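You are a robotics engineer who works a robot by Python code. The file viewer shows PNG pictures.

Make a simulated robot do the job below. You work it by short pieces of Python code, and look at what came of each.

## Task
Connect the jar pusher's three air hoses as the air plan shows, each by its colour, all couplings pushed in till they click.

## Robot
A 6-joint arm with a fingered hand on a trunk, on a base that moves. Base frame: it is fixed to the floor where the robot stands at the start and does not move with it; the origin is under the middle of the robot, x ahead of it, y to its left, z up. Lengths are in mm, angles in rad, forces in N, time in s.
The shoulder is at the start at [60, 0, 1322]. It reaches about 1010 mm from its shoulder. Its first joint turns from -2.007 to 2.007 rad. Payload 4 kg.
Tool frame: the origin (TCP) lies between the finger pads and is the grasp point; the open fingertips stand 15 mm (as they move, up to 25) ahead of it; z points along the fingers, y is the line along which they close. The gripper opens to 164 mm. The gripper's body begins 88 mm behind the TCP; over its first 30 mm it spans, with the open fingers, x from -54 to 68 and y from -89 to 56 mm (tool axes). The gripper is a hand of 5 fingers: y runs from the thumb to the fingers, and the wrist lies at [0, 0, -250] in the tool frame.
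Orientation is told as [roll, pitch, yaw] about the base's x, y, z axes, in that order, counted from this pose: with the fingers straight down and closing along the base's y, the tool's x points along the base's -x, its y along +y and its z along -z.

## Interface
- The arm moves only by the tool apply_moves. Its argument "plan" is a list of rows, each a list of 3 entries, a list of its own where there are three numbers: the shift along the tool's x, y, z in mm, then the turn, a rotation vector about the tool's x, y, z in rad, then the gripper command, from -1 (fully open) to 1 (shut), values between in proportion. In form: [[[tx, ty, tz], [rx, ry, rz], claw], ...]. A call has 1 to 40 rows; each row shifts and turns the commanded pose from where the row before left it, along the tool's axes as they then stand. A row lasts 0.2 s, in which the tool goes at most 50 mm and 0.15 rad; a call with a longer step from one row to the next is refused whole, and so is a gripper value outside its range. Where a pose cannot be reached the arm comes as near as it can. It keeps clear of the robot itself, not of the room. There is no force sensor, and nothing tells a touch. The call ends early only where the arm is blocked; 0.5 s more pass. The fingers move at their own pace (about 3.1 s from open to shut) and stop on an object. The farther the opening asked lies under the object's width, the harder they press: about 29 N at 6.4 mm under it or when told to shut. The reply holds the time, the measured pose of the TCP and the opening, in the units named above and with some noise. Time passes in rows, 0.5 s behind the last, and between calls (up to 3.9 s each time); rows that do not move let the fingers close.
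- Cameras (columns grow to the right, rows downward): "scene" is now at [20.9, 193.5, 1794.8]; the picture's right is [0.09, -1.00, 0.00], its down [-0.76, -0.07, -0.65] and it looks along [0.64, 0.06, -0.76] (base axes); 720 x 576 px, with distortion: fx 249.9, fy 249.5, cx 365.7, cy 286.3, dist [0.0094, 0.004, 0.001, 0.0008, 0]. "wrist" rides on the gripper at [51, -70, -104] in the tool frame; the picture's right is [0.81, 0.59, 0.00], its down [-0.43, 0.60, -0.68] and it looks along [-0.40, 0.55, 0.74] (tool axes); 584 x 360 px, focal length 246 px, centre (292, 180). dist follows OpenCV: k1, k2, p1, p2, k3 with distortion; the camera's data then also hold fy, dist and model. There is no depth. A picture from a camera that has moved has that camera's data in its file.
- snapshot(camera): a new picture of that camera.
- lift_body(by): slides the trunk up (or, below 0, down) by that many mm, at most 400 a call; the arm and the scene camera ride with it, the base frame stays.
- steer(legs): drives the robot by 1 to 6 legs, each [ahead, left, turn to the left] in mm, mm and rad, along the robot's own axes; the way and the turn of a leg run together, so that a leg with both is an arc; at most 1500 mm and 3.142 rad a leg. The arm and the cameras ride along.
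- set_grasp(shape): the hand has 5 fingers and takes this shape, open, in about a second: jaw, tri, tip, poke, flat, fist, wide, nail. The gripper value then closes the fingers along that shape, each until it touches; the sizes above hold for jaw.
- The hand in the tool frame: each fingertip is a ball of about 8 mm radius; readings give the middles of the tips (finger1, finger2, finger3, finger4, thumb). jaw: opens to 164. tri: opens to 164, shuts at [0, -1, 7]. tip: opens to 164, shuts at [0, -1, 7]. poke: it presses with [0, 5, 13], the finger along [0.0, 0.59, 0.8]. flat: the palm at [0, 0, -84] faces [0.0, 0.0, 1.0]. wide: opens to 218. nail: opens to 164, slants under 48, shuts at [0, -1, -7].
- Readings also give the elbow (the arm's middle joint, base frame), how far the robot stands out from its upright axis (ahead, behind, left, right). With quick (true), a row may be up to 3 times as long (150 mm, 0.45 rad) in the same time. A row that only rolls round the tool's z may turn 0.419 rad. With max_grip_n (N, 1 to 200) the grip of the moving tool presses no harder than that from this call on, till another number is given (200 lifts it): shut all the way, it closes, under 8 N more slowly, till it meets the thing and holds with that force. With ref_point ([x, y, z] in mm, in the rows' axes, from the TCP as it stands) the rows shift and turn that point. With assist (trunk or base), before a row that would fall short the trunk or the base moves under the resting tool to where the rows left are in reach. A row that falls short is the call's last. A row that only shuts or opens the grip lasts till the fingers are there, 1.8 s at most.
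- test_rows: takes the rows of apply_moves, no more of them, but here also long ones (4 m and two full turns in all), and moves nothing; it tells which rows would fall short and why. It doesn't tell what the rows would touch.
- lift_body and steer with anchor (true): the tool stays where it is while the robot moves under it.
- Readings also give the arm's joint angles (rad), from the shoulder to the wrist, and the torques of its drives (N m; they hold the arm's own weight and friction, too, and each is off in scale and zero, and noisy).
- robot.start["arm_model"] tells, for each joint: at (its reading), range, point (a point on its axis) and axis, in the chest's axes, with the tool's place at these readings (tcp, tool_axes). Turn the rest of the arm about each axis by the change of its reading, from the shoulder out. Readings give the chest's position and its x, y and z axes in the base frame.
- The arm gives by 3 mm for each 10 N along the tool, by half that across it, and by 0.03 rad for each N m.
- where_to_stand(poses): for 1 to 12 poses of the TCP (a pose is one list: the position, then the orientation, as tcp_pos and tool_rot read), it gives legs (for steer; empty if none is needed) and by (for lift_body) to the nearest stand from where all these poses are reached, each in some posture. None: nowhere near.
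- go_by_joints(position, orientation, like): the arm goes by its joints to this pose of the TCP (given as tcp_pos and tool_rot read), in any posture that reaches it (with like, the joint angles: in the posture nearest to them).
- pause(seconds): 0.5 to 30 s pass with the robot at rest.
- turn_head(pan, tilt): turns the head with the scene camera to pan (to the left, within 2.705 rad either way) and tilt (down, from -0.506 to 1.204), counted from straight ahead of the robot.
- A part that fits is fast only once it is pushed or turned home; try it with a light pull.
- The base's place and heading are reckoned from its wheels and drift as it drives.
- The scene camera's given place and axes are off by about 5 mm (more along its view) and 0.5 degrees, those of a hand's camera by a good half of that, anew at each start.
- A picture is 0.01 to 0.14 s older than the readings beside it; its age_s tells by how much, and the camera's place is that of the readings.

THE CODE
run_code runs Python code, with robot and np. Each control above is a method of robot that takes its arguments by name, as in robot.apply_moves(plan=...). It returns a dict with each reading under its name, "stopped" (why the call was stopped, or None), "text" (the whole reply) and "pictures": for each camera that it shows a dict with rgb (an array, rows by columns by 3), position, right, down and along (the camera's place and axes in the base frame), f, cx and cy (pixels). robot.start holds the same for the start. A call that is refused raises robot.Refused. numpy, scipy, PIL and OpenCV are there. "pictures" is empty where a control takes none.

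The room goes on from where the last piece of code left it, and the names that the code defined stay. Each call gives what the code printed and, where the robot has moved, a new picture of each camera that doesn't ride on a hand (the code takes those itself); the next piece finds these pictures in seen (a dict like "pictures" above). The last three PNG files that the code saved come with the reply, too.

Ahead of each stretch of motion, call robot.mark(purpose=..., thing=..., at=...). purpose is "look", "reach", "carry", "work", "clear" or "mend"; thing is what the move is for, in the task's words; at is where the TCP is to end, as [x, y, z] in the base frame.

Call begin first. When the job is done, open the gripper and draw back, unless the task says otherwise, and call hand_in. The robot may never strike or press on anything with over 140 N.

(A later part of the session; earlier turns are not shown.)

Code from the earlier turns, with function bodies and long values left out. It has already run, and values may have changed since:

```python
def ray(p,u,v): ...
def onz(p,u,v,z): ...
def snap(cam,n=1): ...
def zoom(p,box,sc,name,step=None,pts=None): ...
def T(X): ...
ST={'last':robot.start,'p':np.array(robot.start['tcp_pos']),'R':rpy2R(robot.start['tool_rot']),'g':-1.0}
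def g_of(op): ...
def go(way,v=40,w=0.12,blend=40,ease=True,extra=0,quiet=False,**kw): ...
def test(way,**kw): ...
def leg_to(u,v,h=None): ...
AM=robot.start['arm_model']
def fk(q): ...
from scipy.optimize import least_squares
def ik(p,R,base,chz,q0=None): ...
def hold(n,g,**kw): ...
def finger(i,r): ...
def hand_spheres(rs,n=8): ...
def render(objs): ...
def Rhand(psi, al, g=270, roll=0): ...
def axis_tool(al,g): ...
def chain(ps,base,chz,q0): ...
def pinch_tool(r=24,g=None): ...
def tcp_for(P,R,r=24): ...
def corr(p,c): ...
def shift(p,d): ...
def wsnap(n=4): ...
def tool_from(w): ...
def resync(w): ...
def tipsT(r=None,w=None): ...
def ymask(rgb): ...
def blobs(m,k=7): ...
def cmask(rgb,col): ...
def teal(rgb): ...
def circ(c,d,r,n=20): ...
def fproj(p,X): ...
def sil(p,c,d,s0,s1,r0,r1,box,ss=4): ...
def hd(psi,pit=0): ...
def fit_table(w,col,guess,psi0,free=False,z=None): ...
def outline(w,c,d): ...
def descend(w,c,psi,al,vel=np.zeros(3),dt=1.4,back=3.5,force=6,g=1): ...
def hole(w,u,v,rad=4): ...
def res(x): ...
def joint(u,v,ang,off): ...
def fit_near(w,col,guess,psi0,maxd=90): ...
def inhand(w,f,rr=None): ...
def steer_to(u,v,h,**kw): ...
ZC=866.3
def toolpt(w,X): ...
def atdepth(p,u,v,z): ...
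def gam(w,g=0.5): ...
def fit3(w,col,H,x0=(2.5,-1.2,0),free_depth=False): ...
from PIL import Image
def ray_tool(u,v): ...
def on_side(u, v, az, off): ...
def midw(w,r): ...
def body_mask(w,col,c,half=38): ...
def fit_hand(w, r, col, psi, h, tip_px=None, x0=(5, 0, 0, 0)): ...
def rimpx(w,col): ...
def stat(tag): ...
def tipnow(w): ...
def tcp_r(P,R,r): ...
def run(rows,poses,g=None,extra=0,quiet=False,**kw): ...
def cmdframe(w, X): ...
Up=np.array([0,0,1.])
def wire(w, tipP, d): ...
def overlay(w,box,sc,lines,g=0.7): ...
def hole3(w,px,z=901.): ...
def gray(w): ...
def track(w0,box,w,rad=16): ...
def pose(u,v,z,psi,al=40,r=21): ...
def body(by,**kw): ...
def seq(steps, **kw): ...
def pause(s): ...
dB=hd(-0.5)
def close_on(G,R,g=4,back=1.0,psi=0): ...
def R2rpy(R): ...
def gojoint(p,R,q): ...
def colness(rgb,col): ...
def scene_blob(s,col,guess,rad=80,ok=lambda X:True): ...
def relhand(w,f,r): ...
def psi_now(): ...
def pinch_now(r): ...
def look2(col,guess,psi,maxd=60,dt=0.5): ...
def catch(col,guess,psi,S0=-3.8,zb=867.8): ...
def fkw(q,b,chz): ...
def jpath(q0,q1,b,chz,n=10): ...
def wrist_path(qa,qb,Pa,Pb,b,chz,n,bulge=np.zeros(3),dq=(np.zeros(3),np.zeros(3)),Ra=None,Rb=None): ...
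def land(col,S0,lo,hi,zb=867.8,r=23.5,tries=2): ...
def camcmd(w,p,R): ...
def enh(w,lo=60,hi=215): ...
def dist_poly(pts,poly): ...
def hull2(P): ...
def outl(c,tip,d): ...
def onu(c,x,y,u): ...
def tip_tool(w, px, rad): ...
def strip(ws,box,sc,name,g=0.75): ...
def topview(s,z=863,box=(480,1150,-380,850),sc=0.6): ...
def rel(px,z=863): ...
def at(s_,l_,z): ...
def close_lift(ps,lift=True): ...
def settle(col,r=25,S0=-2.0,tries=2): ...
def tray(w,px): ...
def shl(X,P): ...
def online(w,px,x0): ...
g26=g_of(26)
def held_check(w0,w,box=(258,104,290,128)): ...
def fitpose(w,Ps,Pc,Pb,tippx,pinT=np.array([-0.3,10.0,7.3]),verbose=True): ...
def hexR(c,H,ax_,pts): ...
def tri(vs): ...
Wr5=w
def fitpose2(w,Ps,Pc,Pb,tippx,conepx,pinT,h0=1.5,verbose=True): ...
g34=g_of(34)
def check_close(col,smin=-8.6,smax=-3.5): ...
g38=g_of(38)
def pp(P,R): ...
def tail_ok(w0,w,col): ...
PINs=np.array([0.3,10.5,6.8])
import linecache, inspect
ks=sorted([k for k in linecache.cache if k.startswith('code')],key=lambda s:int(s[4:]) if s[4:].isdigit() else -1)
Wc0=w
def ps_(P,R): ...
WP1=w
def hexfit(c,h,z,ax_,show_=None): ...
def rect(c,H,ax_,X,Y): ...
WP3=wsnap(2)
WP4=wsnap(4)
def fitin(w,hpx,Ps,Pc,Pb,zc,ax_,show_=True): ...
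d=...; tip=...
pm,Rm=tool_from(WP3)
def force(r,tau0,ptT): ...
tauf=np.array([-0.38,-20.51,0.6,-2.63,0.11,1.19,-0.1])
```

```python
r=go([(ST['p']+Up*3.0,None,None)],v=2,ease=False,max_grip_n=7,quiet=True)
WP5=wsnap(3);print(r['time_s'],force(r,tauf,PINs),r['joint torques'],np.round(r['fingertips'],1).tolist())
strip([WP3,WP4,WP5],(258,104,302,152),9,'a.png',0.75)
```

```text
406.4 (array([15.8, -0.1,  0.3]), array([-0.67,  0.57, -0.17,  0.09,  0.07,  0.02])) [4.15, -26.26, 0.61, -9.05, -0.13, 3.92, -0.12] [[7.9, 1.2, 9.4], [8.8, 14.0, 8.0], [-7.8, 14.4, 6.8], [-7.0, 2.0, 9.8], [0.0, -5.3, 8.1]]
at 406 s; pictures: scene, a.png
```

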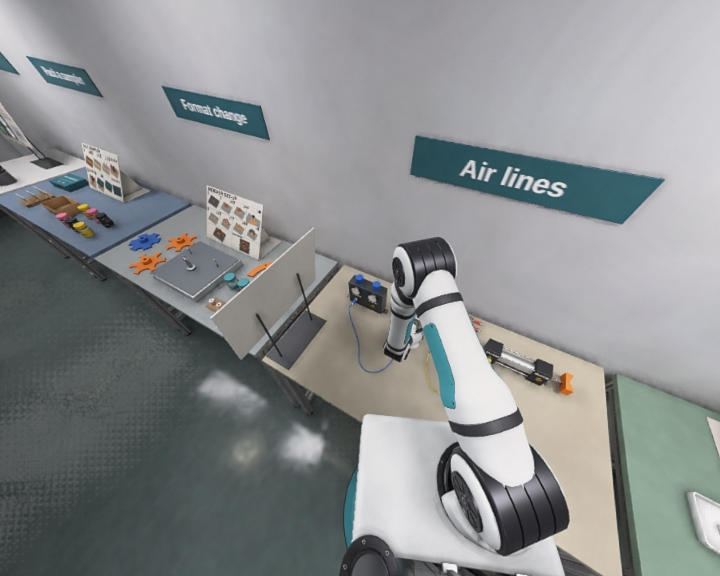

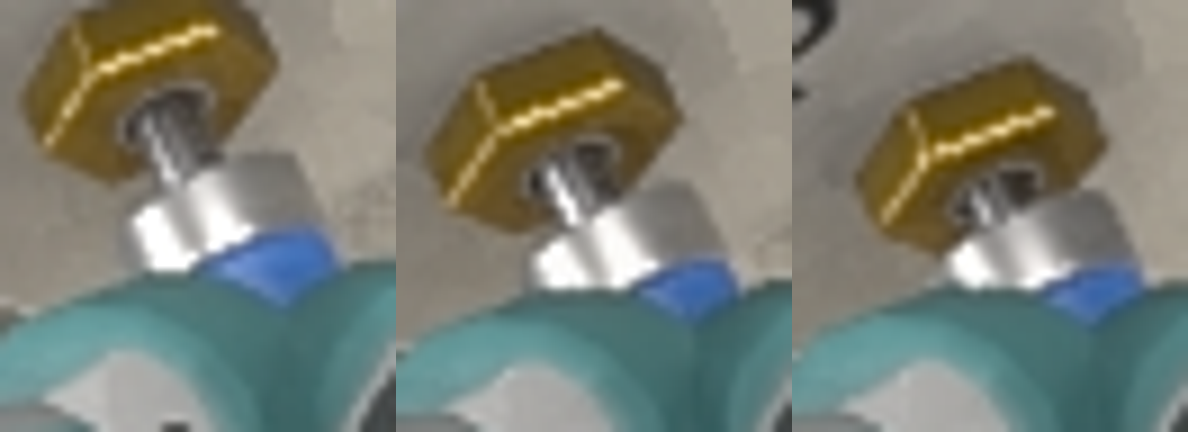

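```python
WS=[WP5];Fs=[15.8]
for i in range(3):
    r=go([(ST['p']+dB*3.0+Up*(1.5 if i==0 else 0.5),None,None)],v=4,ease=False,max_grip_n=7,quiet=True)
    WS.append(wsnap(2));F=force(r,tauf,PINs)[0];print(r['time_s'],F,r['joint torques'],np.round(r['fingertips'],1).tolist())
    if F[0]>21: break
strip(WS,(260,106,304,154),7,'a.png',0.75)
```

```text
406.9 [19.8  0.5 -0.6] [4.53, -27.3, 0.33, -10.99, -0.18, 4.41, -0.13] [[7.8, 2.5, 8.8], [9.1, 14.9, 7.7], [-7.3, 15.0, 6.9], [-7.2, 2.5, 10.2], [-0.2, -4.8, 7.0]]
407.5 [17.2  0.4  0.2] [4.39, -26.9, 0.37, -9.85, -0.27, 4.12, -0.14] [[7.8, 2.5, 8.8], [9.1, 14.9, 7.7], [-7.3, 15.0, 6.9], [-7.2, 2.5, 10.2], [0.6, -6.2, 7.5]]
407.9 [23.8 -0.9 -2.2] [6.08, -27.27, 0.4, -11.91, 0.0, 4.84, -0.15] [[7.8, 2.5, 8.8], [9.1, 14.9, 7.7], [-7.3, 15.0, 6.9], [-7.2, 2.5, 10.2], [-0.9, -5.2, 6.7]]
at 408 s; pictures: scene, a.png
```

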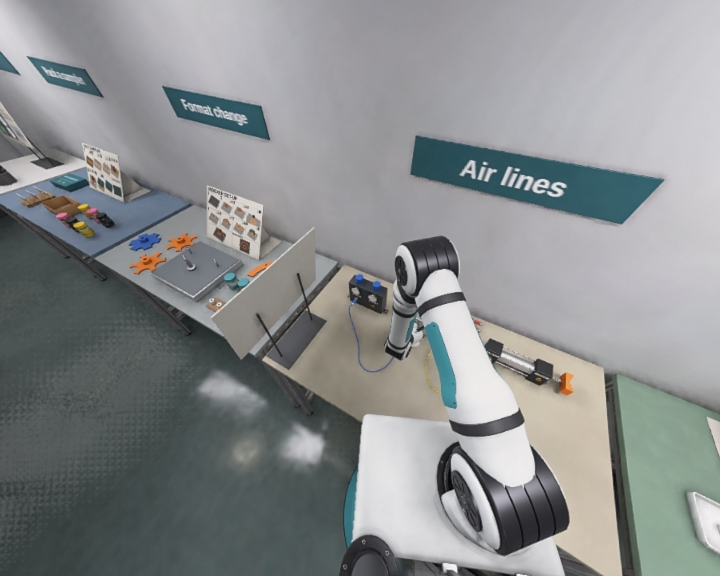

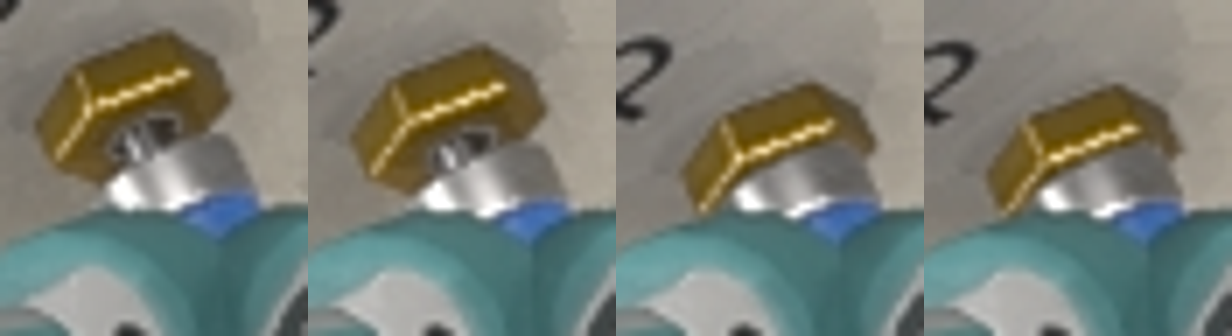

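```python
p0=ST['p'].copy()
robot.mark(purpose='work',thing='second blue hose coupling, light pull',at=(p0-dB*18-Up*6).tolist())
r=go([(p0-dB*13-Up*5.5,None,None),(p0-dB*18-Up*6.5,None,None)],v=7,blend=2,max_grip_n=7,quiet=True)
WP9=wsnap(2);print(r['time_s'],force(r,tauf,PINs),r['joint torques'],np.round(r['fingertips'],1).tolist())
strip([WS[-1],WP9],(255,100,310,160),10,'a.png',0.72)
print(T(ST['p']))
```

```text
409.4 (array([-2.7,  1.8, -1.5]), array([-0.04,  0.  , -0.02,  0.01, -0.  , -0.03])) [-1.8, -19.46, 0.21, -1.98, -0.23, 0.43, -0.05] [[7.7, 0.4, 9.4], [9.0, 12.0, 6.9], [-6.6, 12.2, 6.3], [-7.3, 1.0, 10.1], [0.2, -6.6, 7.6]]
[896.71 337.83 920.27]
at 409 s; pictures: scene, a.png
```

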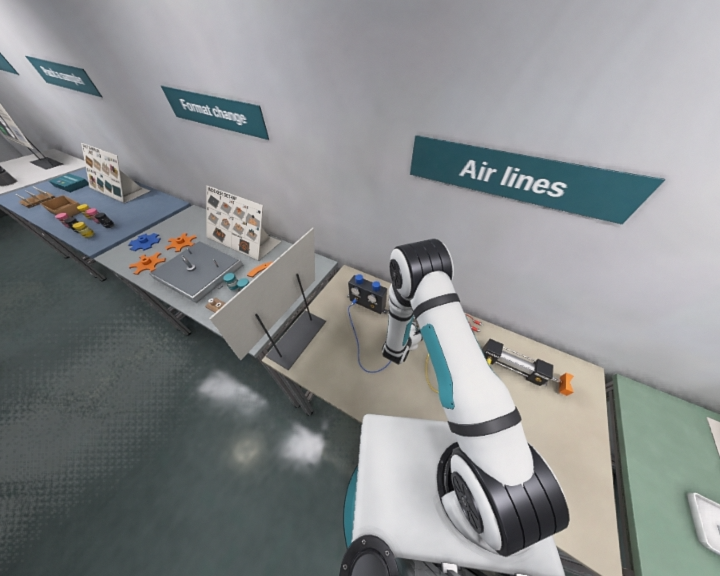

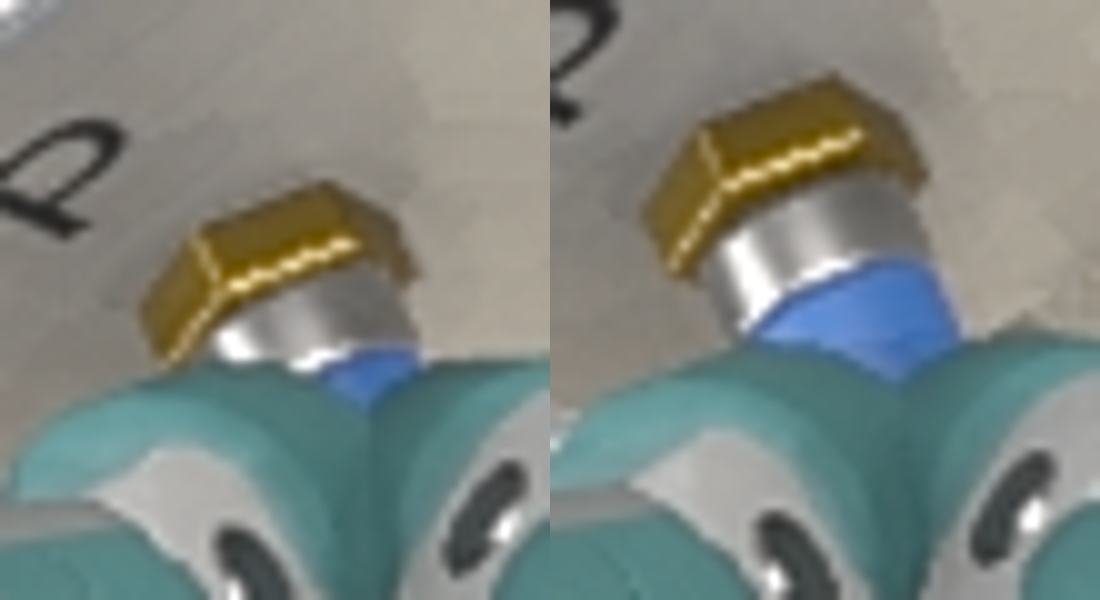

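```python
print(AM['range'])
for n,px in dict(r1=(62.5,232),r1tip=(60.8,214),r2=(48.5,233.5),r2tip=(46.5,217)).items(): print(n,T(onz(Wc0,*px,ZC)).round(1))
print('wall line',[T(onz(Wc0,*px,859.5)).round().tolist() for px in [(36,190),(40,215),(58,300)]],[T(onz(WP1,*px,859.5)).round().tolist() for px in [(75,122),(110,85),(160,20)]])
p0=ST['p'].copy();b0=ST['last']['robot x, y, heading']
pl,Rl=pose(1062,158,912,-82,40)
way=[(p0+Up*50-dB*22,Rhand(-10,49),None),pose(905,255,1000,-42,44)+(None,),pose(1020,170,995,-76,40)+(None,),(pl,Rl,None),pose(1067,131,867,-83,40)+(None,)]
for o in chain([(p0,ST['R'])]+[(a,b_) for a,b_,_ in way],b0,1353.7,ST['last']['joint angles']): print(o)
zoom(gam(WP1,0.8),(60,0,320,140),4.5,'a.png')
```

```text
[[-1.95477, 1.95477], [-0.31416, 2.70526], [0.0, 0.0], [0.03491, 2.56563], [-2.86234, 2.86234], [-1.41372, 1.41372], [-3.00197, 3.00197]]
r1 [1058.3  111.7  866.3]
r1tip [1052.5   88.5  866.3]
r2 [1095.9  107.2  866.3]
r2tip [1091.4   84.7  866.3]
wall line [[1123.0, 39.0, 860.0], [1127.0, 76.0, 860.0], [1129.0, 202.0, 860.0]] [[1130.0, 641.0, 860.0], [1125.0, 545.0, 860.0], [1132.0, 432.0, 860.0]]
([-0.45, 0.93, 0.0, 2.15, -2.06, 0.82, -0.08], 'minlim', 0.42, 'jump', 0.03, 'err', 0, 'elbow', [645.0, 321.0, 1535.0], 'wrist', [689.0, 371.0, 1134.0])
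([-0.28, 0.8, 0.0, 2.05, -1.42, 0.77, -0.43], 'minlim', 0.42, 'jump', 0.06, 'err', 0, 'elbow', [661.0, 268.0, 1572.0], 'wrist', [781.0, 366.0, 1197.0])
([0.0, 1.01, 0.0, 1.52, -0.88, 0.97, -0.77], 'minlim', 0.45, 'jump', 0.06, 'err', 0, 'elbow', [738.0, 215.0, 1510.0], 'wrist', [983.0, 318.0, 1203.0])
([0.05, 1.3, 0.0, 1.16, -0.82, 1.03, -0.8], 'minlim', 0.38, 'jump', 0.04, 'err', 0, 'elbow', [774.0, 211.0, 1410.0], 'wrist', [1041.0, 309.0, 1120.0])
([0.1, 1.42, 0.0, 1.07, -0.84, 1.01, -0.79], 'minlim', 0.38, 'jump', 0.01, 'err', 0, 'elbow', [783.0, 198.0, 1370.0], 'wrist', [1048.0, 282.0, 1075.0])
at 409 s; pictures: a.png
```

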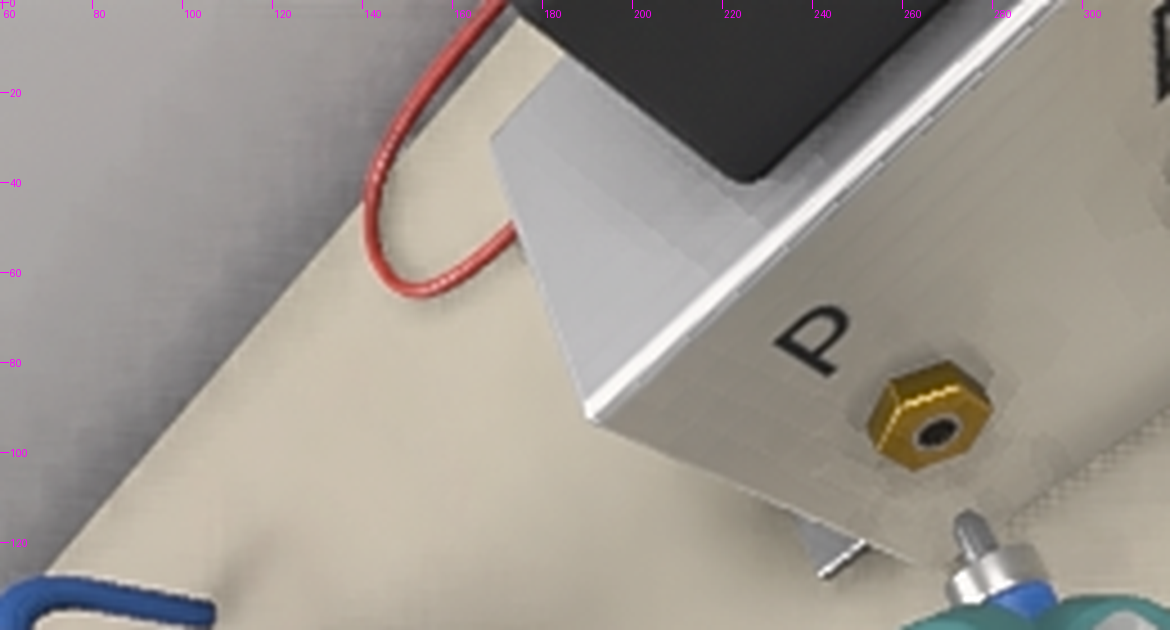

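```python
THING='first red hose coupling';g30=g_of(30)
robot.mark(purpose='clear',thing='second blue hose coupling',at=(p0+Up*50-dB*22).tolist())
seq([(p0+Up*0.5,None,g30),(p0+Up*2,None,g30),(p0+Up*6-dB*1,None,g30),(p0+Up*20-dB*7,None,g30)],max_grip_n=30,quiet=True)
WPd=wsnap(1)
pl,Rl=pose(1056,163,925,-81,40)
robot.mark(purpose='reach',thing=THING,at=pl.tolist())
go([(p0+Up*55-dB*18,Rhand(-10,49),None),pose(910,255,1000,-42,44)+(None,),pose(1020,172,992,-76,40)+(g26,),(pl,Rl,None)],v=38,w=0.12,blend=40)
w=wsnap(3);Wl=w
zoom(gam(WPd,0.7),(200,50,380,220),5,'b.png');zoom(gam(w,0.8),(0,0,584,360),2,'a.png')
```

```text
t 414.8 stopped None | tcp(T) [1058.31  157.35  942.3 ] rpy [-0.7, -0.002, 0.297] open 26.6 | err [0.98 2.76 1.02] [-0.001, -0.002, 0.007]
  q [0.04, 1.243, 0.0, 1.243, -0.84, 1.014, -0.777] tau [-0.73, -26.45, 0.55, -7.89, -0.4, 0.78, -0.09] base [377.5, 120.1, 0.534] chest z 1352.5
at 415 s; pictures: scene, b.png, a.png
```

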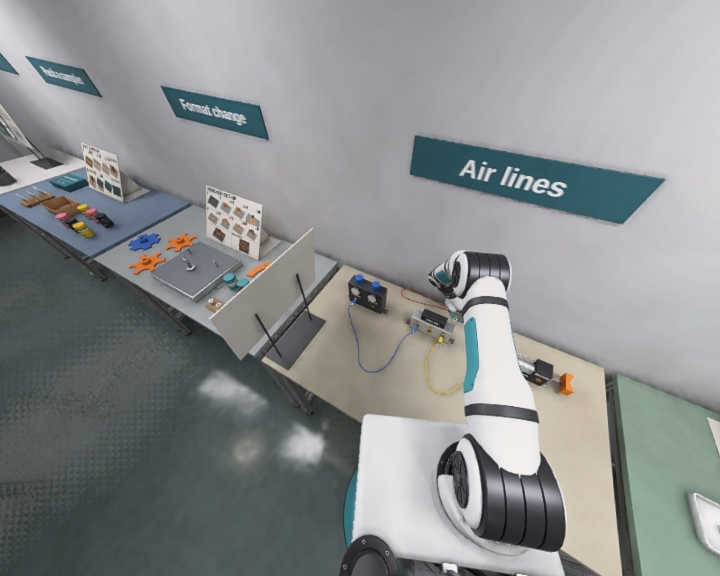

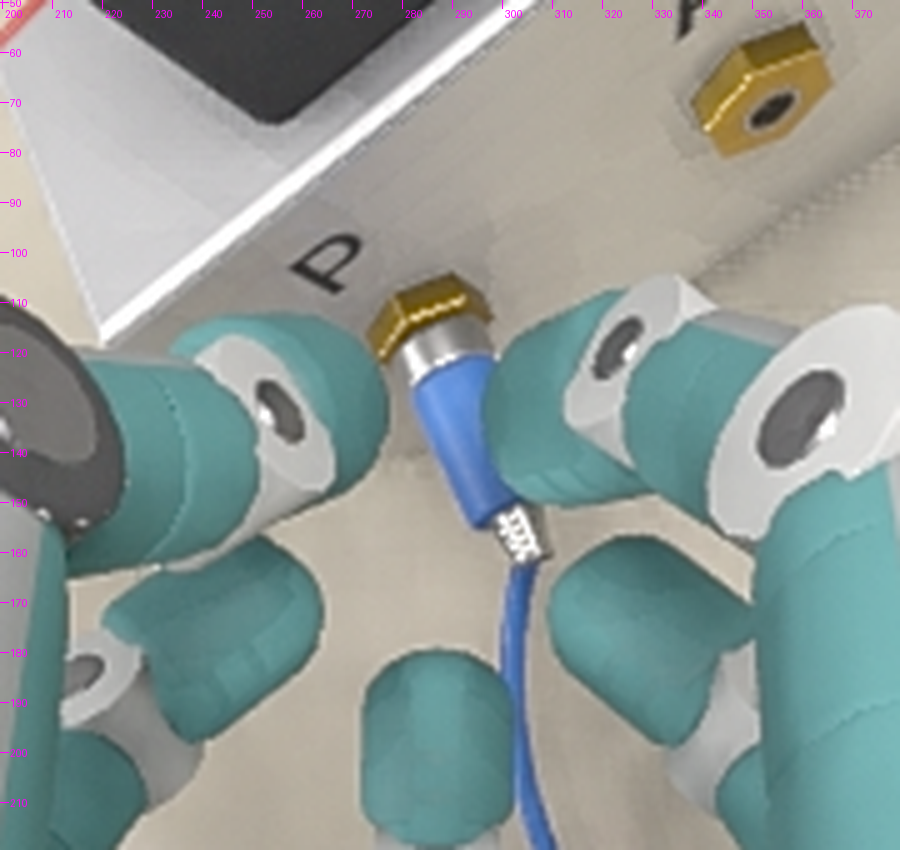

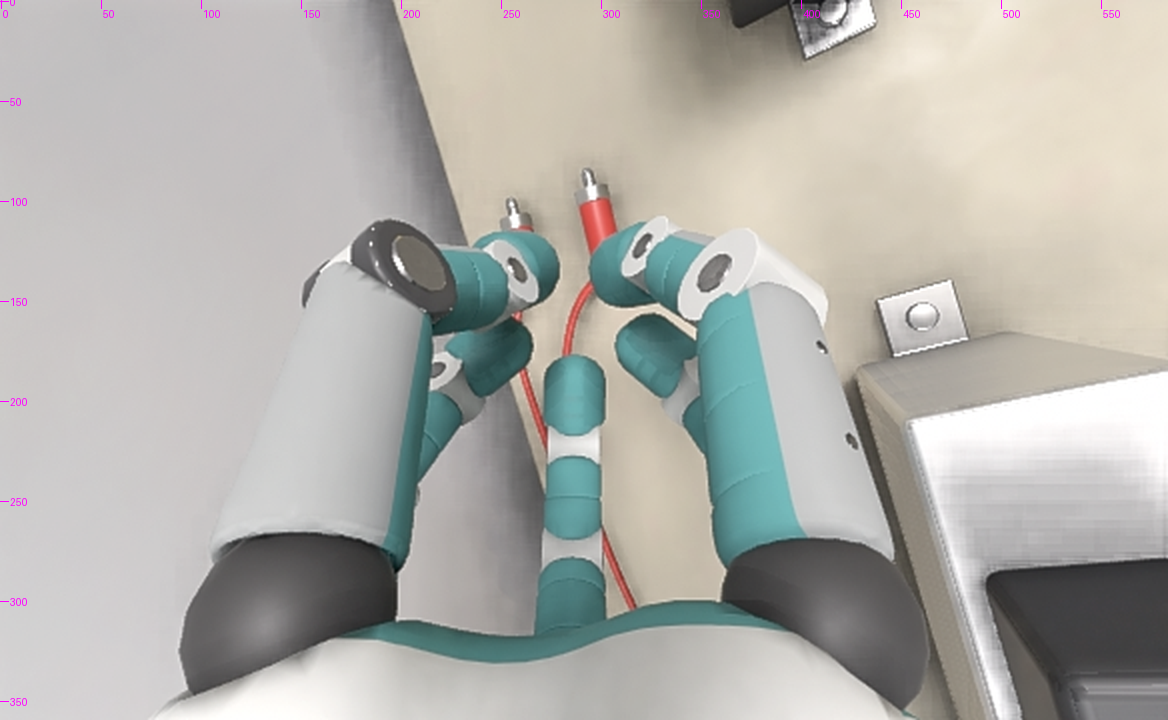

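```python
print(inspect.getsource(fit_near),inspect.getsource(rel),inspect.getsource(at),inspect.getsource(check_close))
cf=camcmd(Wl,ST['p'],ST['R']);f=fit_near(cf,'r',onz(cf,298,112,ZC),-90,30);print(T(f[0]),f[1:3])
tipc=onz(cf,292.8,86,ZC);print('tip1',T(tipc),'tip2',T(onz(cf,255.5,101,ZC)))
ps=float(f[1]);rim=f[0]-hd(ps)*10.2;Wh2=cf
print('hose1',[rel(p,z) for p,z in [((295,142),865),((288,150),864),((284.5,162),863),((283,176),862)]],'hose2',[rel(p,862) for p in [(258,157),(262,186),(273,222),(302,265),(316,302)]])
print('edge',[T(onz(cf,*px,859.5)).round().tolist() for px in [(197,0),(232,110),(256,190),(270,240)]])
print('valve',[T(onz(cf,*px,z)).round().tolist() for px,z in [((428,185),859.5),((453,210),938),((493,287),972)]])
Image.fromarray(overlay(cf,(240,70,340,190),8,wire(cf,f[0]+hd(f[1])*23.7,hd(f[1])))).save('a.png')
S8=snap('scene',6);zoom(gam(S8,0.8),(385,245,525,365),8,'b.png')
```

```text
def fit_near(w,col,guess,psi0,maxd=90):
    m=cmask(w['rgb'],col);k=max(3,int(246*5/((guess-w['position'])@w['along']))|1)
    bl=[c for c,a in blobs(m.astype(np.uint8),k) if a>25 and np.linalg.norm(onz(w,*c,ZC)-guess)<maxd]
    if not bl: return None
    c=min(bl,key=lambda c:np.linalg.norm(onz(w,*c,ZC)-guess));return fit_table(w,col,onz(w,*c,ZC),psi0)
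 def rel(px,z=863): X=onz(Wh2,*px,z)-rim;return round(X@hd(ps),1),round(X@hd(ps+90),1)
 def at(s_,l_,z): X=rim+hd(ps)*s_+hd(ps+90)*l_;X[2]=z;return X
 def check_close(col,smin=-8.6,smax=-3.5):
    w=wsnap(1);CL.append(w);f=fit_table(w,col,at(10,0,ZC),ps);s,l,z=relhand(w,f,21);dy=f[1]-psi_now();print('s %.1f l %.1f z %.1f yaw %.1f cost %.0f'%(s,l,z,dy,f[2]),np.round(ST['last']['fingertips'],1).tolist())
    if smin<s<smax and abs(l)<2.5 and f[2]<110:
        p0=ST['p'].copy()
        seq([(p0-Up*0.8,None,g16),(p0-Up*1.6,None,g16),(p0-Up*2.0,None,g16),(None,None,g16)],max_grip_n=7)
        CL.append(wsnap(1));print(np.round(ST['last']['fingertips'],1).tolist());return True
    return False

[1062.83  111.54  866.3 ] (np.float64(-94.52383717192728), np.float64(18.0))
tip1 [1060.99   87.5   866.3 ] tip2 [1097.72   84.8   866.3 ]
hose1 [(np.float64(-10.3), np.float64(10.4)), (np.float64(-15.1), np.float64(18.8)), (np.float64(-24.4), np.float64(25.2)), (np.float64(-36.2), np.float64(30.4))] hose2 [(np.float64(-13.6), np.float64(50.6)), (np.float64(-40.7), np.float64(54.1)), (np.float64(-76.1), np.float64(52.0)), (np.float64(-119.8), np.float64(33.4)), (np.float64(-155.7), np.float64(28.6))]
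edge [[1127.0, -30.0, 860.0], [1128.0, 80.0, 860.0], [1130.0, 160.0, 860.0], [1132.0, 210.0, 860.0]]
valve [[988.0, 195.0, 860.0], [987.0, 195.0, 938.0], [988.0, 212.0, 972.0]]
at 415 s; pictures: a.png, b.png
```

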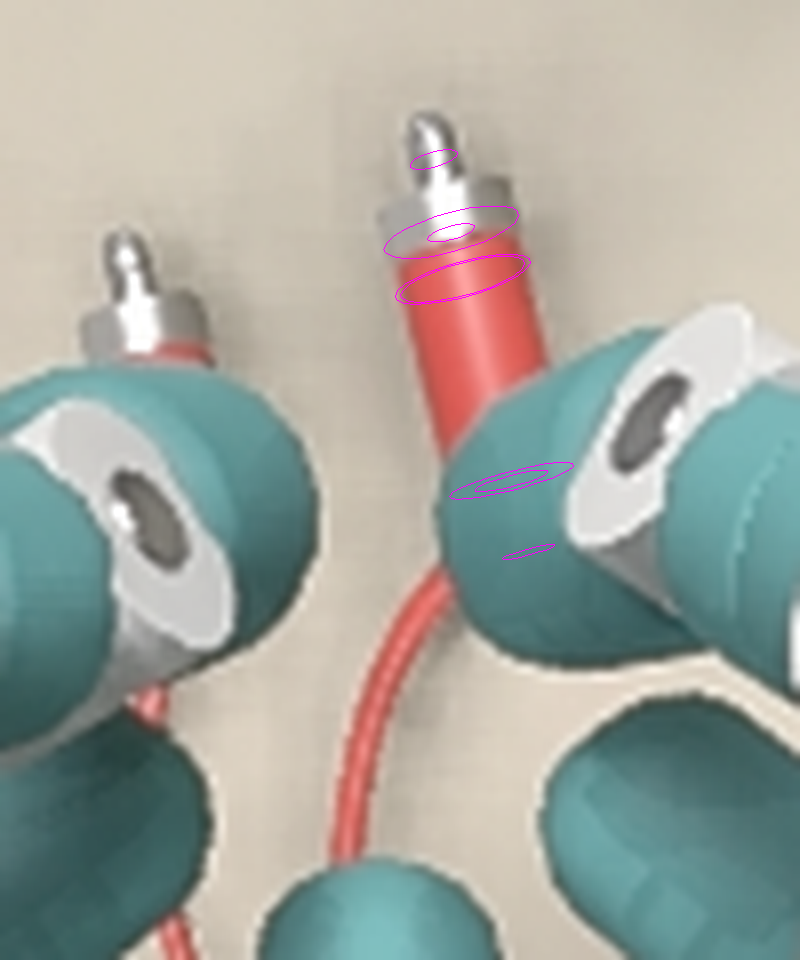

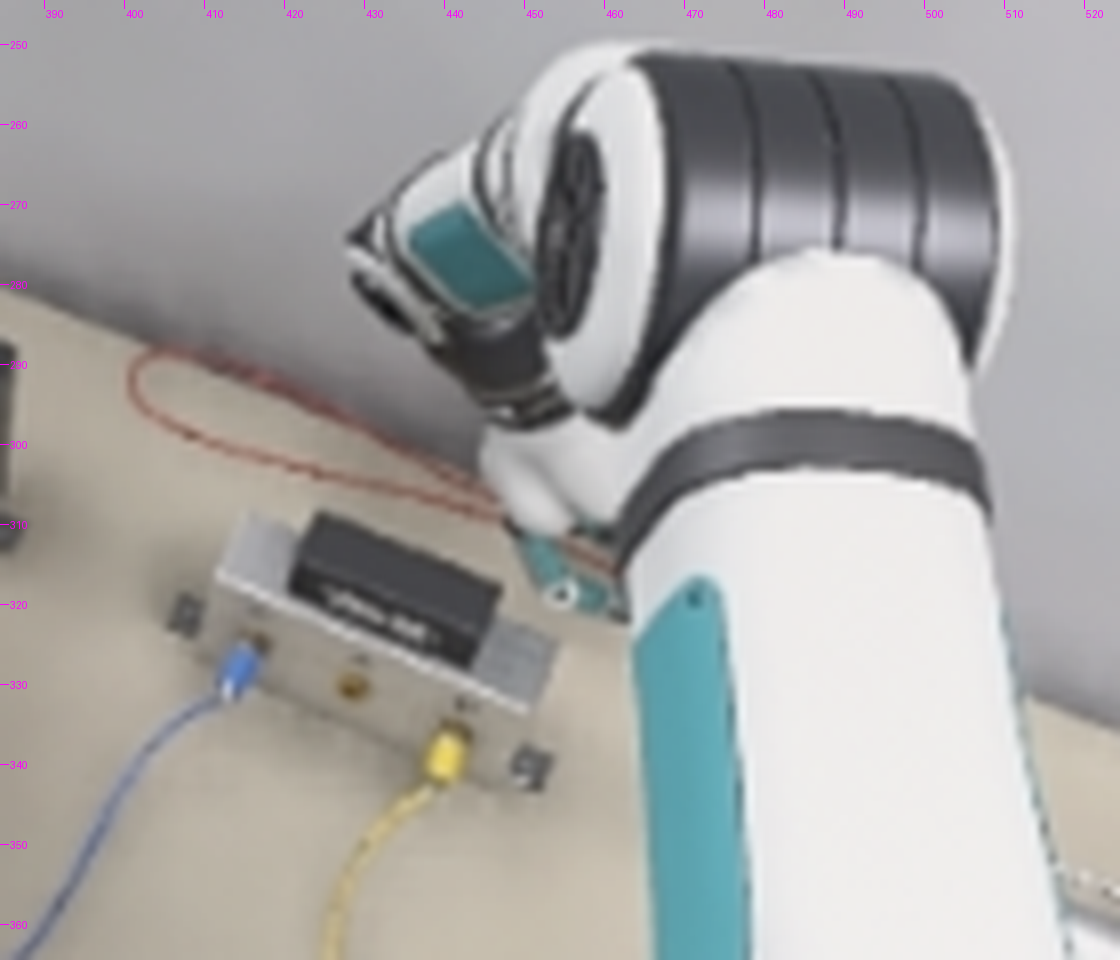

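```python
print(T(Rhand(-91,40,roll=3)@np.array([0,0,-250.])),T(Rhand(-91,40,roll=-3)@np.array([0,0,-250.])))
RO=3 if T(Rhand(-91,40,roll=3)@np.array([0,0,-250.]))[0]<0 else -3
R=Rhand(-91,40,roll=RO);rim=rim+hd(ps)*0.3;CL=[]
robot.mark(purpose='reach',thing=THING,at=tcp_r(at(-6,0.5,867.6),R,21).tolist())
go([(tcp_r(at(-8,0,900),R,27),R,g38),(tcp_r(at(1,0,884),R,27),R,g38)],v=18,w=0.08,blend=10,max_grip_n=7)
w=wsnap(3);Wh2=w;f=fit_table(w,'r',at(10.6,0,ZC),ps);print(T(f[0]),f[1:3],relhand(w,f,27))
Image.fromarray(overlay(w,(250,100,360,230),7,wire(w,f[0]+hd(f[1])*25.8,hd(f[1])))).save('a.png')
print(np.round(ST['last']['fingertips'],1).tolist())
```

```text
[ -7.22 160.85 191.25] [ 12.83 160.5  191.25]
t 416.3 stopped None | tcp(T) [1065.02  110.24  904.8 ] rpy [-0.699, -0.053, 0.123] open 37.3 | err [2.72 2.05 1.42] [-0.001, -0.001, 0.007]
  q [0.12, 1.356, 0.0, 1.122, -0.819, 1.033, -0.686] tau [-0.68, -27.79, 0.24, -7.47, -0.6, 0.62, -0.08] base [377.5, 120.1, 0.534] chest z 1352.5
[1064.59  110.98  866.3 ] (np.float64(-93.62590070990217), np.float64(57.2)) (-0.09133732241759604, -0.9055244704142478, 883.6653378746934)
[[24.5, -8.1, 7.5], [17.0, 22.0, 6.1], [-15.8, 20.2, 5.4], [-25.7, -8.4, 7.6], [-0.1, -27.1, 7.7]]
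at 416 s; pictures: scene, a.png
```

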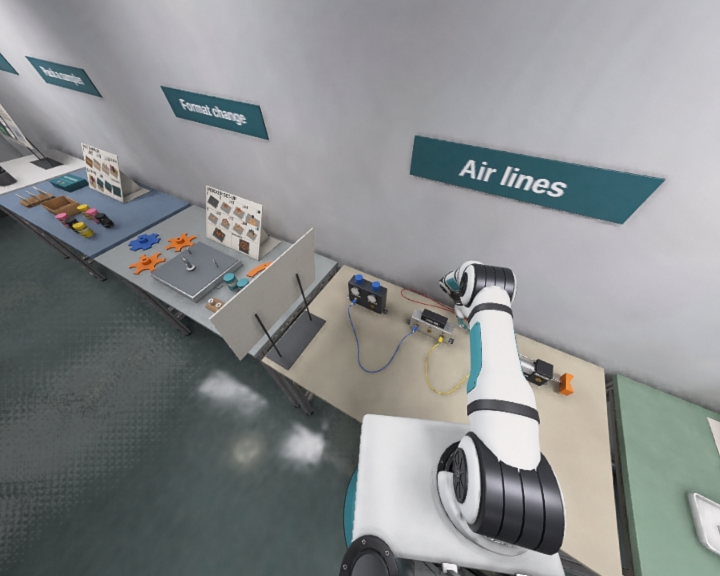

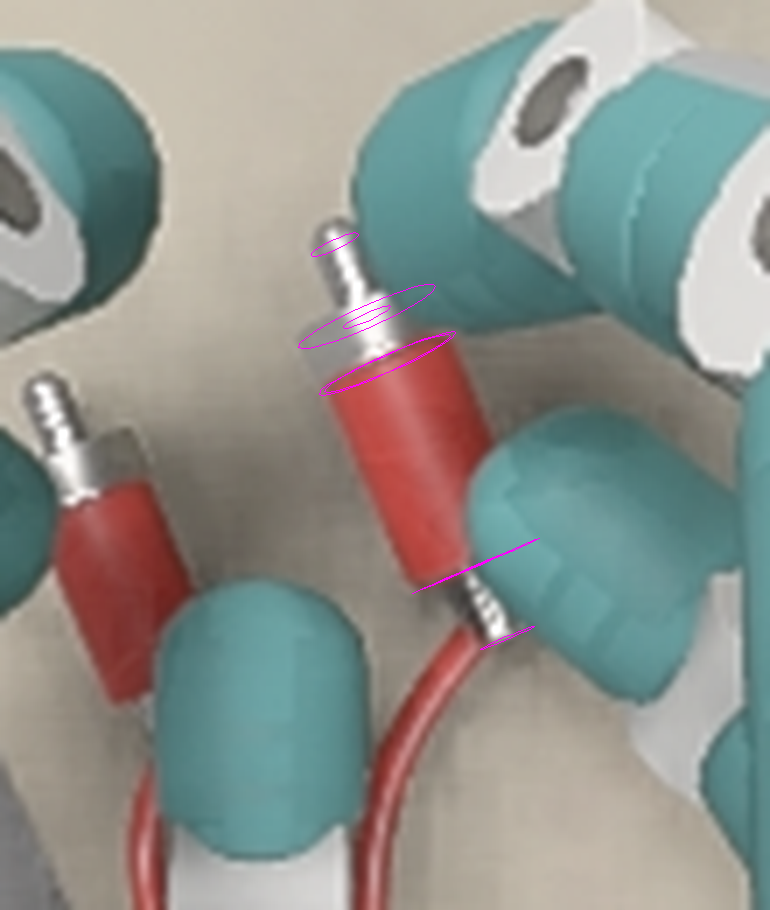

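```python
f_r1=f
def inplane(w,px,ang):
    p,Rm=tool_from(w);o,d=ray(w,*px);o=Rm.T@(o-p);d=Rm.T@d;n=np.array([-np.sin(ang),np.cos(ang),0]);X=o+d*(-(o@n)/(d@n));return X.round(1)
a1=np.radians(-18)
for n,px in dict(f1knuckle=(362,140),f1outer=(412,150),f1mid=(322,122),f1base=(410,300),f1baseout=(462,320)).items(): print(n,inplane(Wl,px,a1))
a4=np.radians(198);a3=np.radians(126);a2=np.radians(54)
for n,px,a in [('thumb knuckle',(200,140),np.radians(270)),('thumb outer',(152,148),np.radians(270)),('f4 mid',(220,186),a4),('f2 mid',(342,203),a2)]: print(n,inplane(Wl,px,a))
print('tab',[T(onz(cf,*px,862)).round().tolist() for px in [(403,28),(437,12),(397,5)]],'block foot',[T(onz(cf,*px,860)).round().tolist() for px in [(367,13),(392,3)]])
Wv=wsnap(2);zoom(gam(Wv,0.8),(0,0,584,360),2,'a.png')
```

```text
f1knuckle [ 45.  -14.6 -28.2]
f1outer [ 56.6 -18.4 -48. ]
f1mid [29.3 -9.5  8.3]
f1base [ 42.7 -13.9 -82.1]
f1baseout [ 50.  -16.2 -87.7]
thumb knuckle [ -0.  -48.4 -30.7]
thumb outer [ -0.  -58.8 -47.5]
f4 mid [-37.9 -12.3   0.1]
f2 mid [ 18.5  25.4 -14.6]
tab [[973.0, 84.0, 862.0], [952.0, 84.0, 862.0], [972.0, 67.0, 862.0]] block foot [[992.0, 61.0, 860.0], [975.0, 63.0, 860.0]]
at 416 s; pictures: a.png
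```

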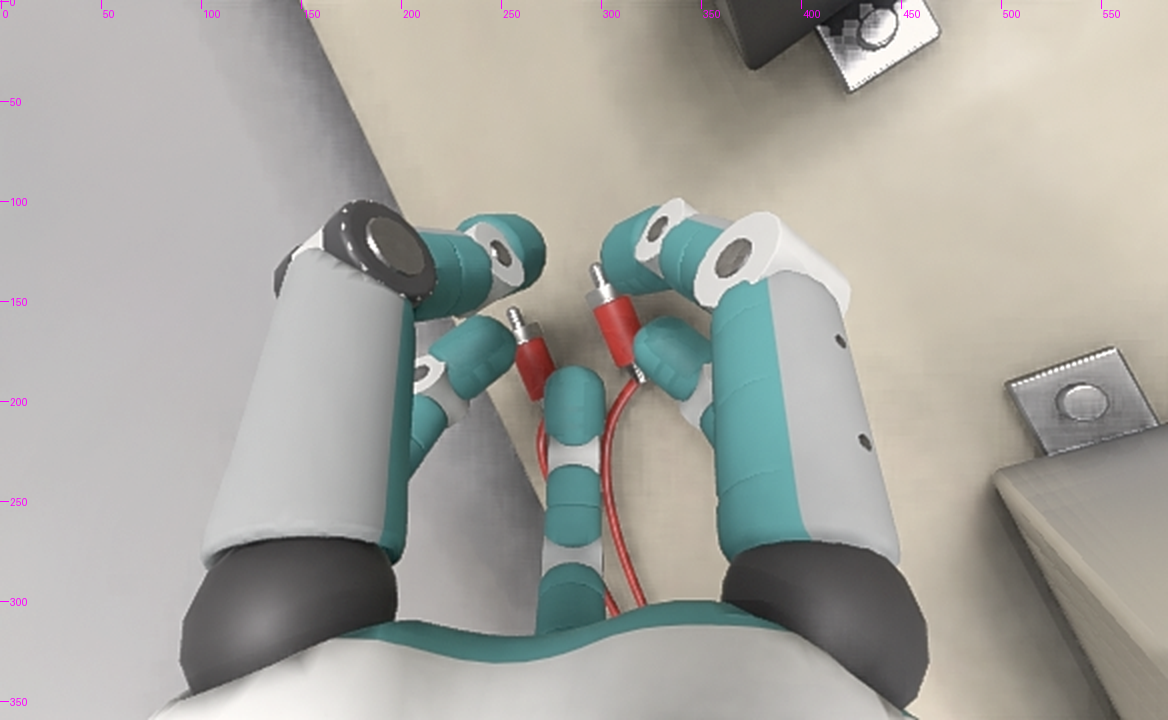

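```python
ps=-92.;rim=cmdframe(Wh2,f_r1[0])-hd(-93.6)*10.2;g24=g_of(24);g33=g_of(33)
Pe=at(4,0,868.6)+hd(-90)*55
robot.mark(purpose='work',thing='first red hose coupling, draw it ahead to straighten its hose',at=tcp_r(Pe,R,23).tolist())
seq([(tcp_r(at(3.5,0,877),R,27),R,g38),(tcp_r(at(4.5,0,870.5),R,26),R,g34),(tcp_r(at(4.5,0,867.8),R,24),R,g24),(tcp_r(at(4.5,0,867.3),R,23),R,g24),(None,None,g24)],max_grip_n=6,quiet=True)
W1=wsnap(1);print(np.round(ST['last']['fingertips'],1).tolist(),ST['last']['joint torques'])
go([(tcp_r(at(4.5,0,869)+hd(-90)*5,R,23),R,None),(tcp_r(Pe,R,23),R,None)],v=14,blend=2,max_grip_n=6)
w=wsnap(2);Wh2=w;g_=Pe+hd(ps)*6;g_[2]=ZC;f=fit_table(w,'r',g_,ps);print(T(f[0]),f[1:3],relhand(w,f,23))
strip([W1,w],(245,100,345,240),6,'a.png')
```

```text
[[17.8, -5.9, 5.8], [14.2, 16.2, 6.4], [-12.6, 14.8, 6.4], [-18.6, -6.2, 7.4], [0.4, -19.3, 6.7]] [0.24, -25.72, 0.38, -6.41, -0.19, 0.76, -0.11]
t 419.6 stopped None | tcp(T) [1063.66   53.32  885.8 ] rpy [-0.698, -0.053, 0.124] open 24.2 | err [ 2.35  2.14 -0.1 ] [0.0, -0.001, 0.008]
  q [0.206, 1.365, 0.0, 1.161, -0.89, 0.962, -0.684] tau [0.05, -26.82, 0.56, -7.06, -0.53, 0.78, -0.05] base [377.5, 120.1, 0.534] chest z 1352.5
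[1065.9    57.14  866.3 ] (np.float64(-88.19060172611802), np.float64(30.4)) (3.8557727349839794, 0.025339952353486628, 869.7642421952111)
at 420 s; pictures: scene, a.png
```

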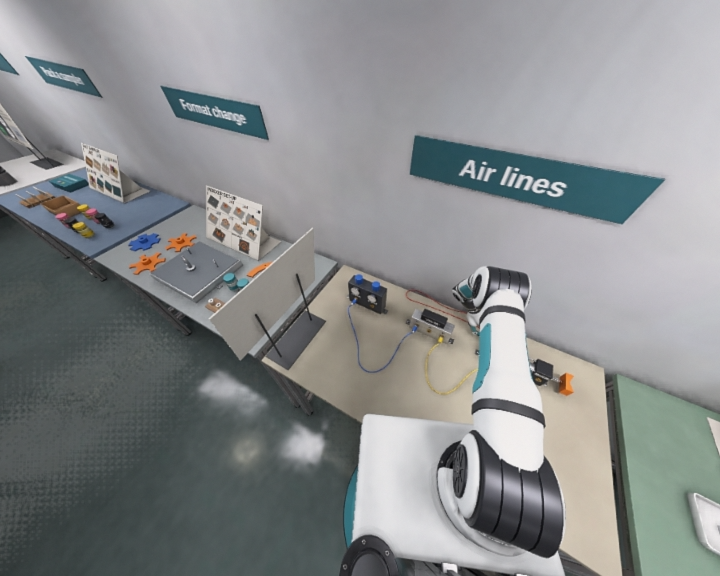

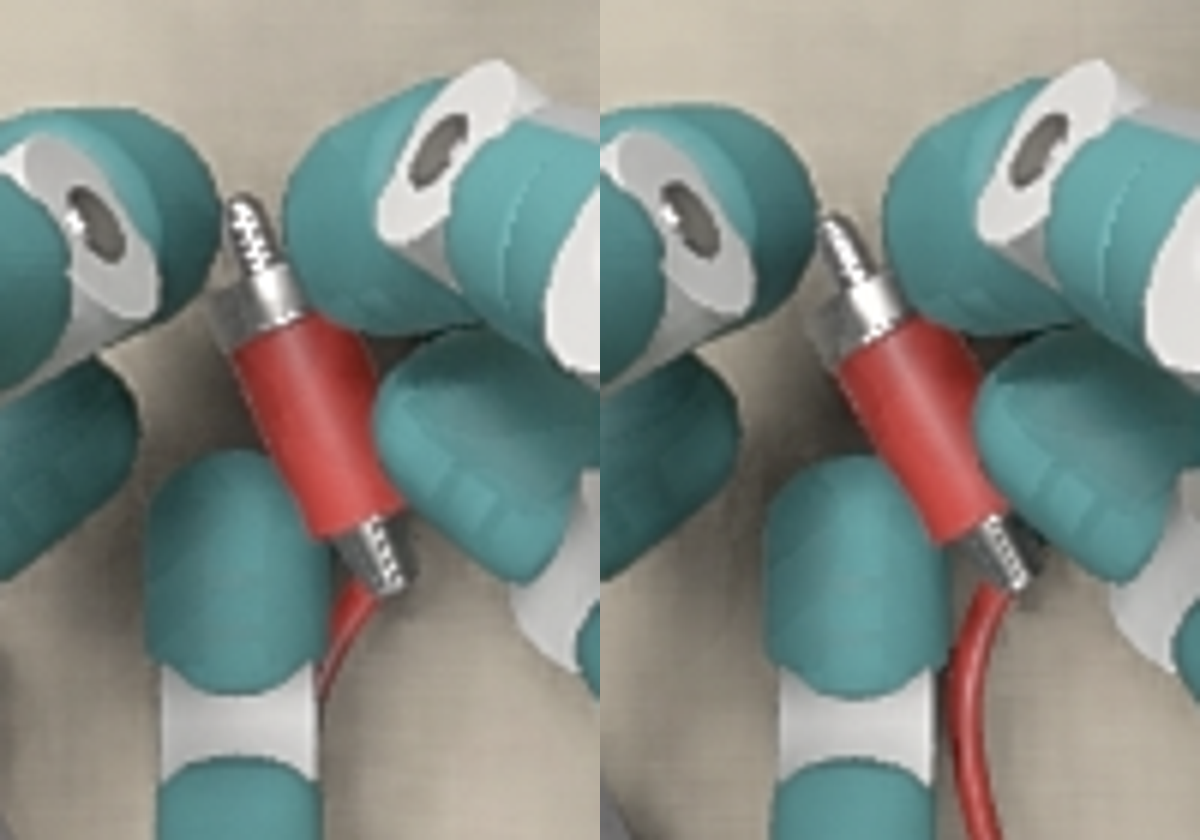

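```python
ps=-88.2;rim=f[0]-hd(ps)*10.2
print('cone end',rel((314.5,197),866.3),'hose',[rel(p,z) for p,z in [((310.5,200),865.5),((307,208),864.5),((305.8,218),863.5),((307,230),862.5),((309,240),862)]])
zoom(gam(w,0.8),(200,100,400,310),5,'a.png')
zoom(gam(Wr5,0.8),(245,100,345,240),6,'b.png')
```

```text
cone end (np.float64(-7.5), np.float64(0.2)) hose [(np.float64(-8.0), np.float64(3.9)), (np.float64(-11.6), np.float64(9.1)), (np.float64(-17.0), np.float64(13.8)), (np.float64(-24.5), np.float64(17.8)), (np.float64(-31.0), np.float64(20.3))]
at 420 s; pictures: a.png, b.png
```

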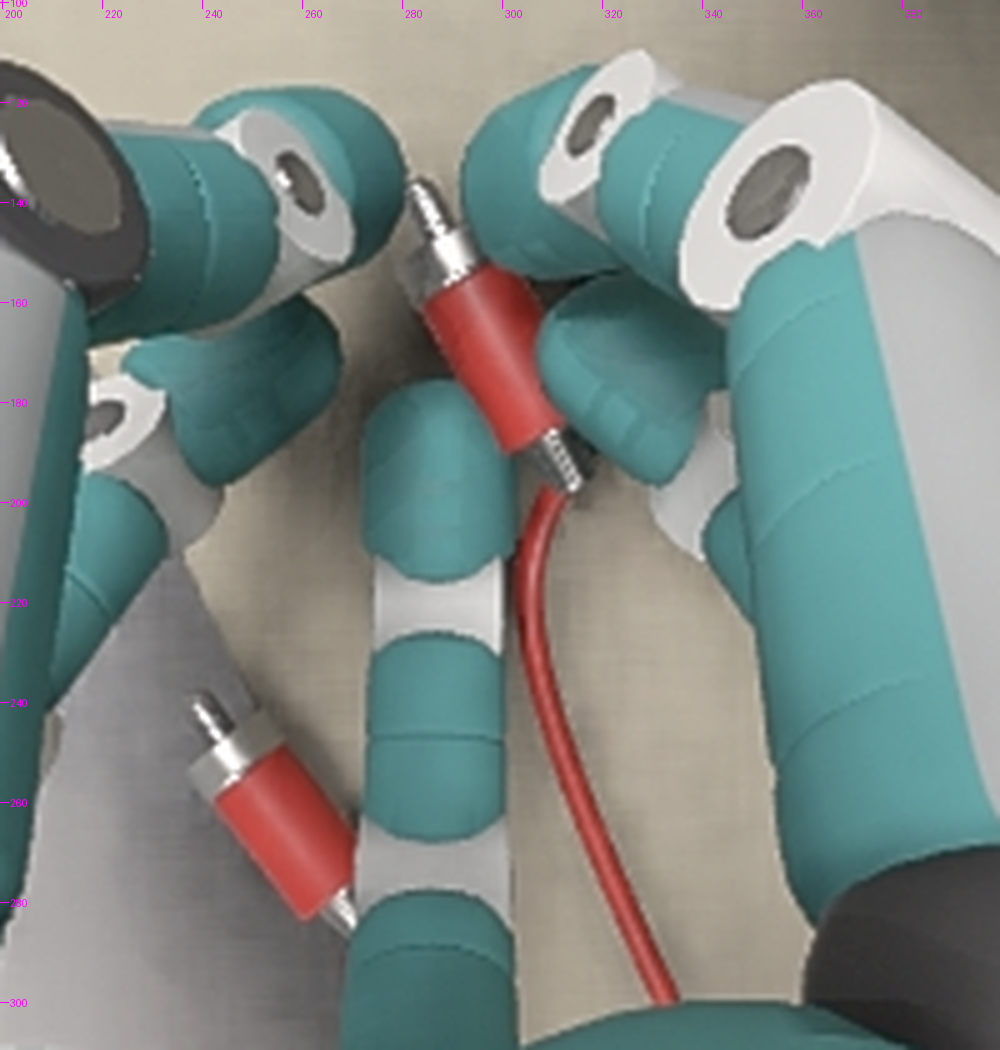

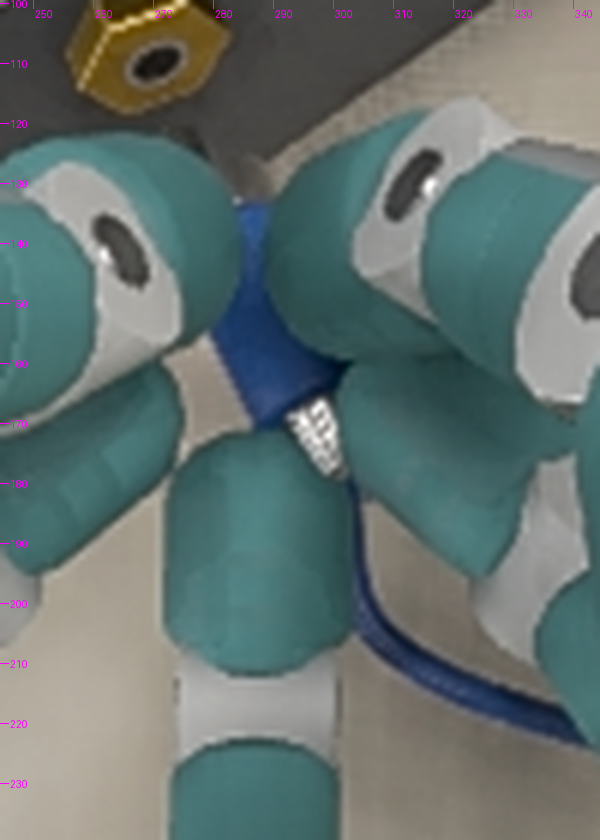

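```python
w=wsnap(5);Wq=w
for z in (866.3,860,850,840): print(z,'tip',T(onz(w,239.7,240,z)).round(1),'rim',T(onz(w,266,277,z)).round(1),'len',np.linalg.norm(onz(w,239.7,240,z)-onz(w,266,277,z)).round(1))
print('edge',[T(onz(w,*px,859.5)).round(1).tolist() for px in [(236,211),(249,238),(268,275)]])
print(fit_table(w,'r',onz(w,255,265,ZC),-90,free=True))
zoom(gam(w,0.8),(0,0,584,360),2,'a.png')
S9=snap('scene',6);zoom(gam(S9,0.8),(390,265,500,345),10,'b.png')
```

```text
866.3 tip [1134.7   79.7  866.3] rim [1127.5  111.5  866.3] len 32.6
860 tip [1140.5   80.2  860. ] rim [1133.1  113.5  860. ] len 34.1
850 tip [1149.8   81.1  850. ] rim [1141.8  116.6  850. ] len 36.4
840 tip [1159.    81.9  840. ] rim [1150.6  119.8  840. ] len 38.8
edge [[1131.7, 59.1, 859.5], [1131.8, 81.8, 859.5], [1130.9, 112.7, 859.5]]
(array([1105.93,  250.63,  866.3 ]), np.float64(-75.56430521070632), np.float64(25.8), array([ 6.4 , 20.28]))
at 420 s; pictures: a.png, b.png
```

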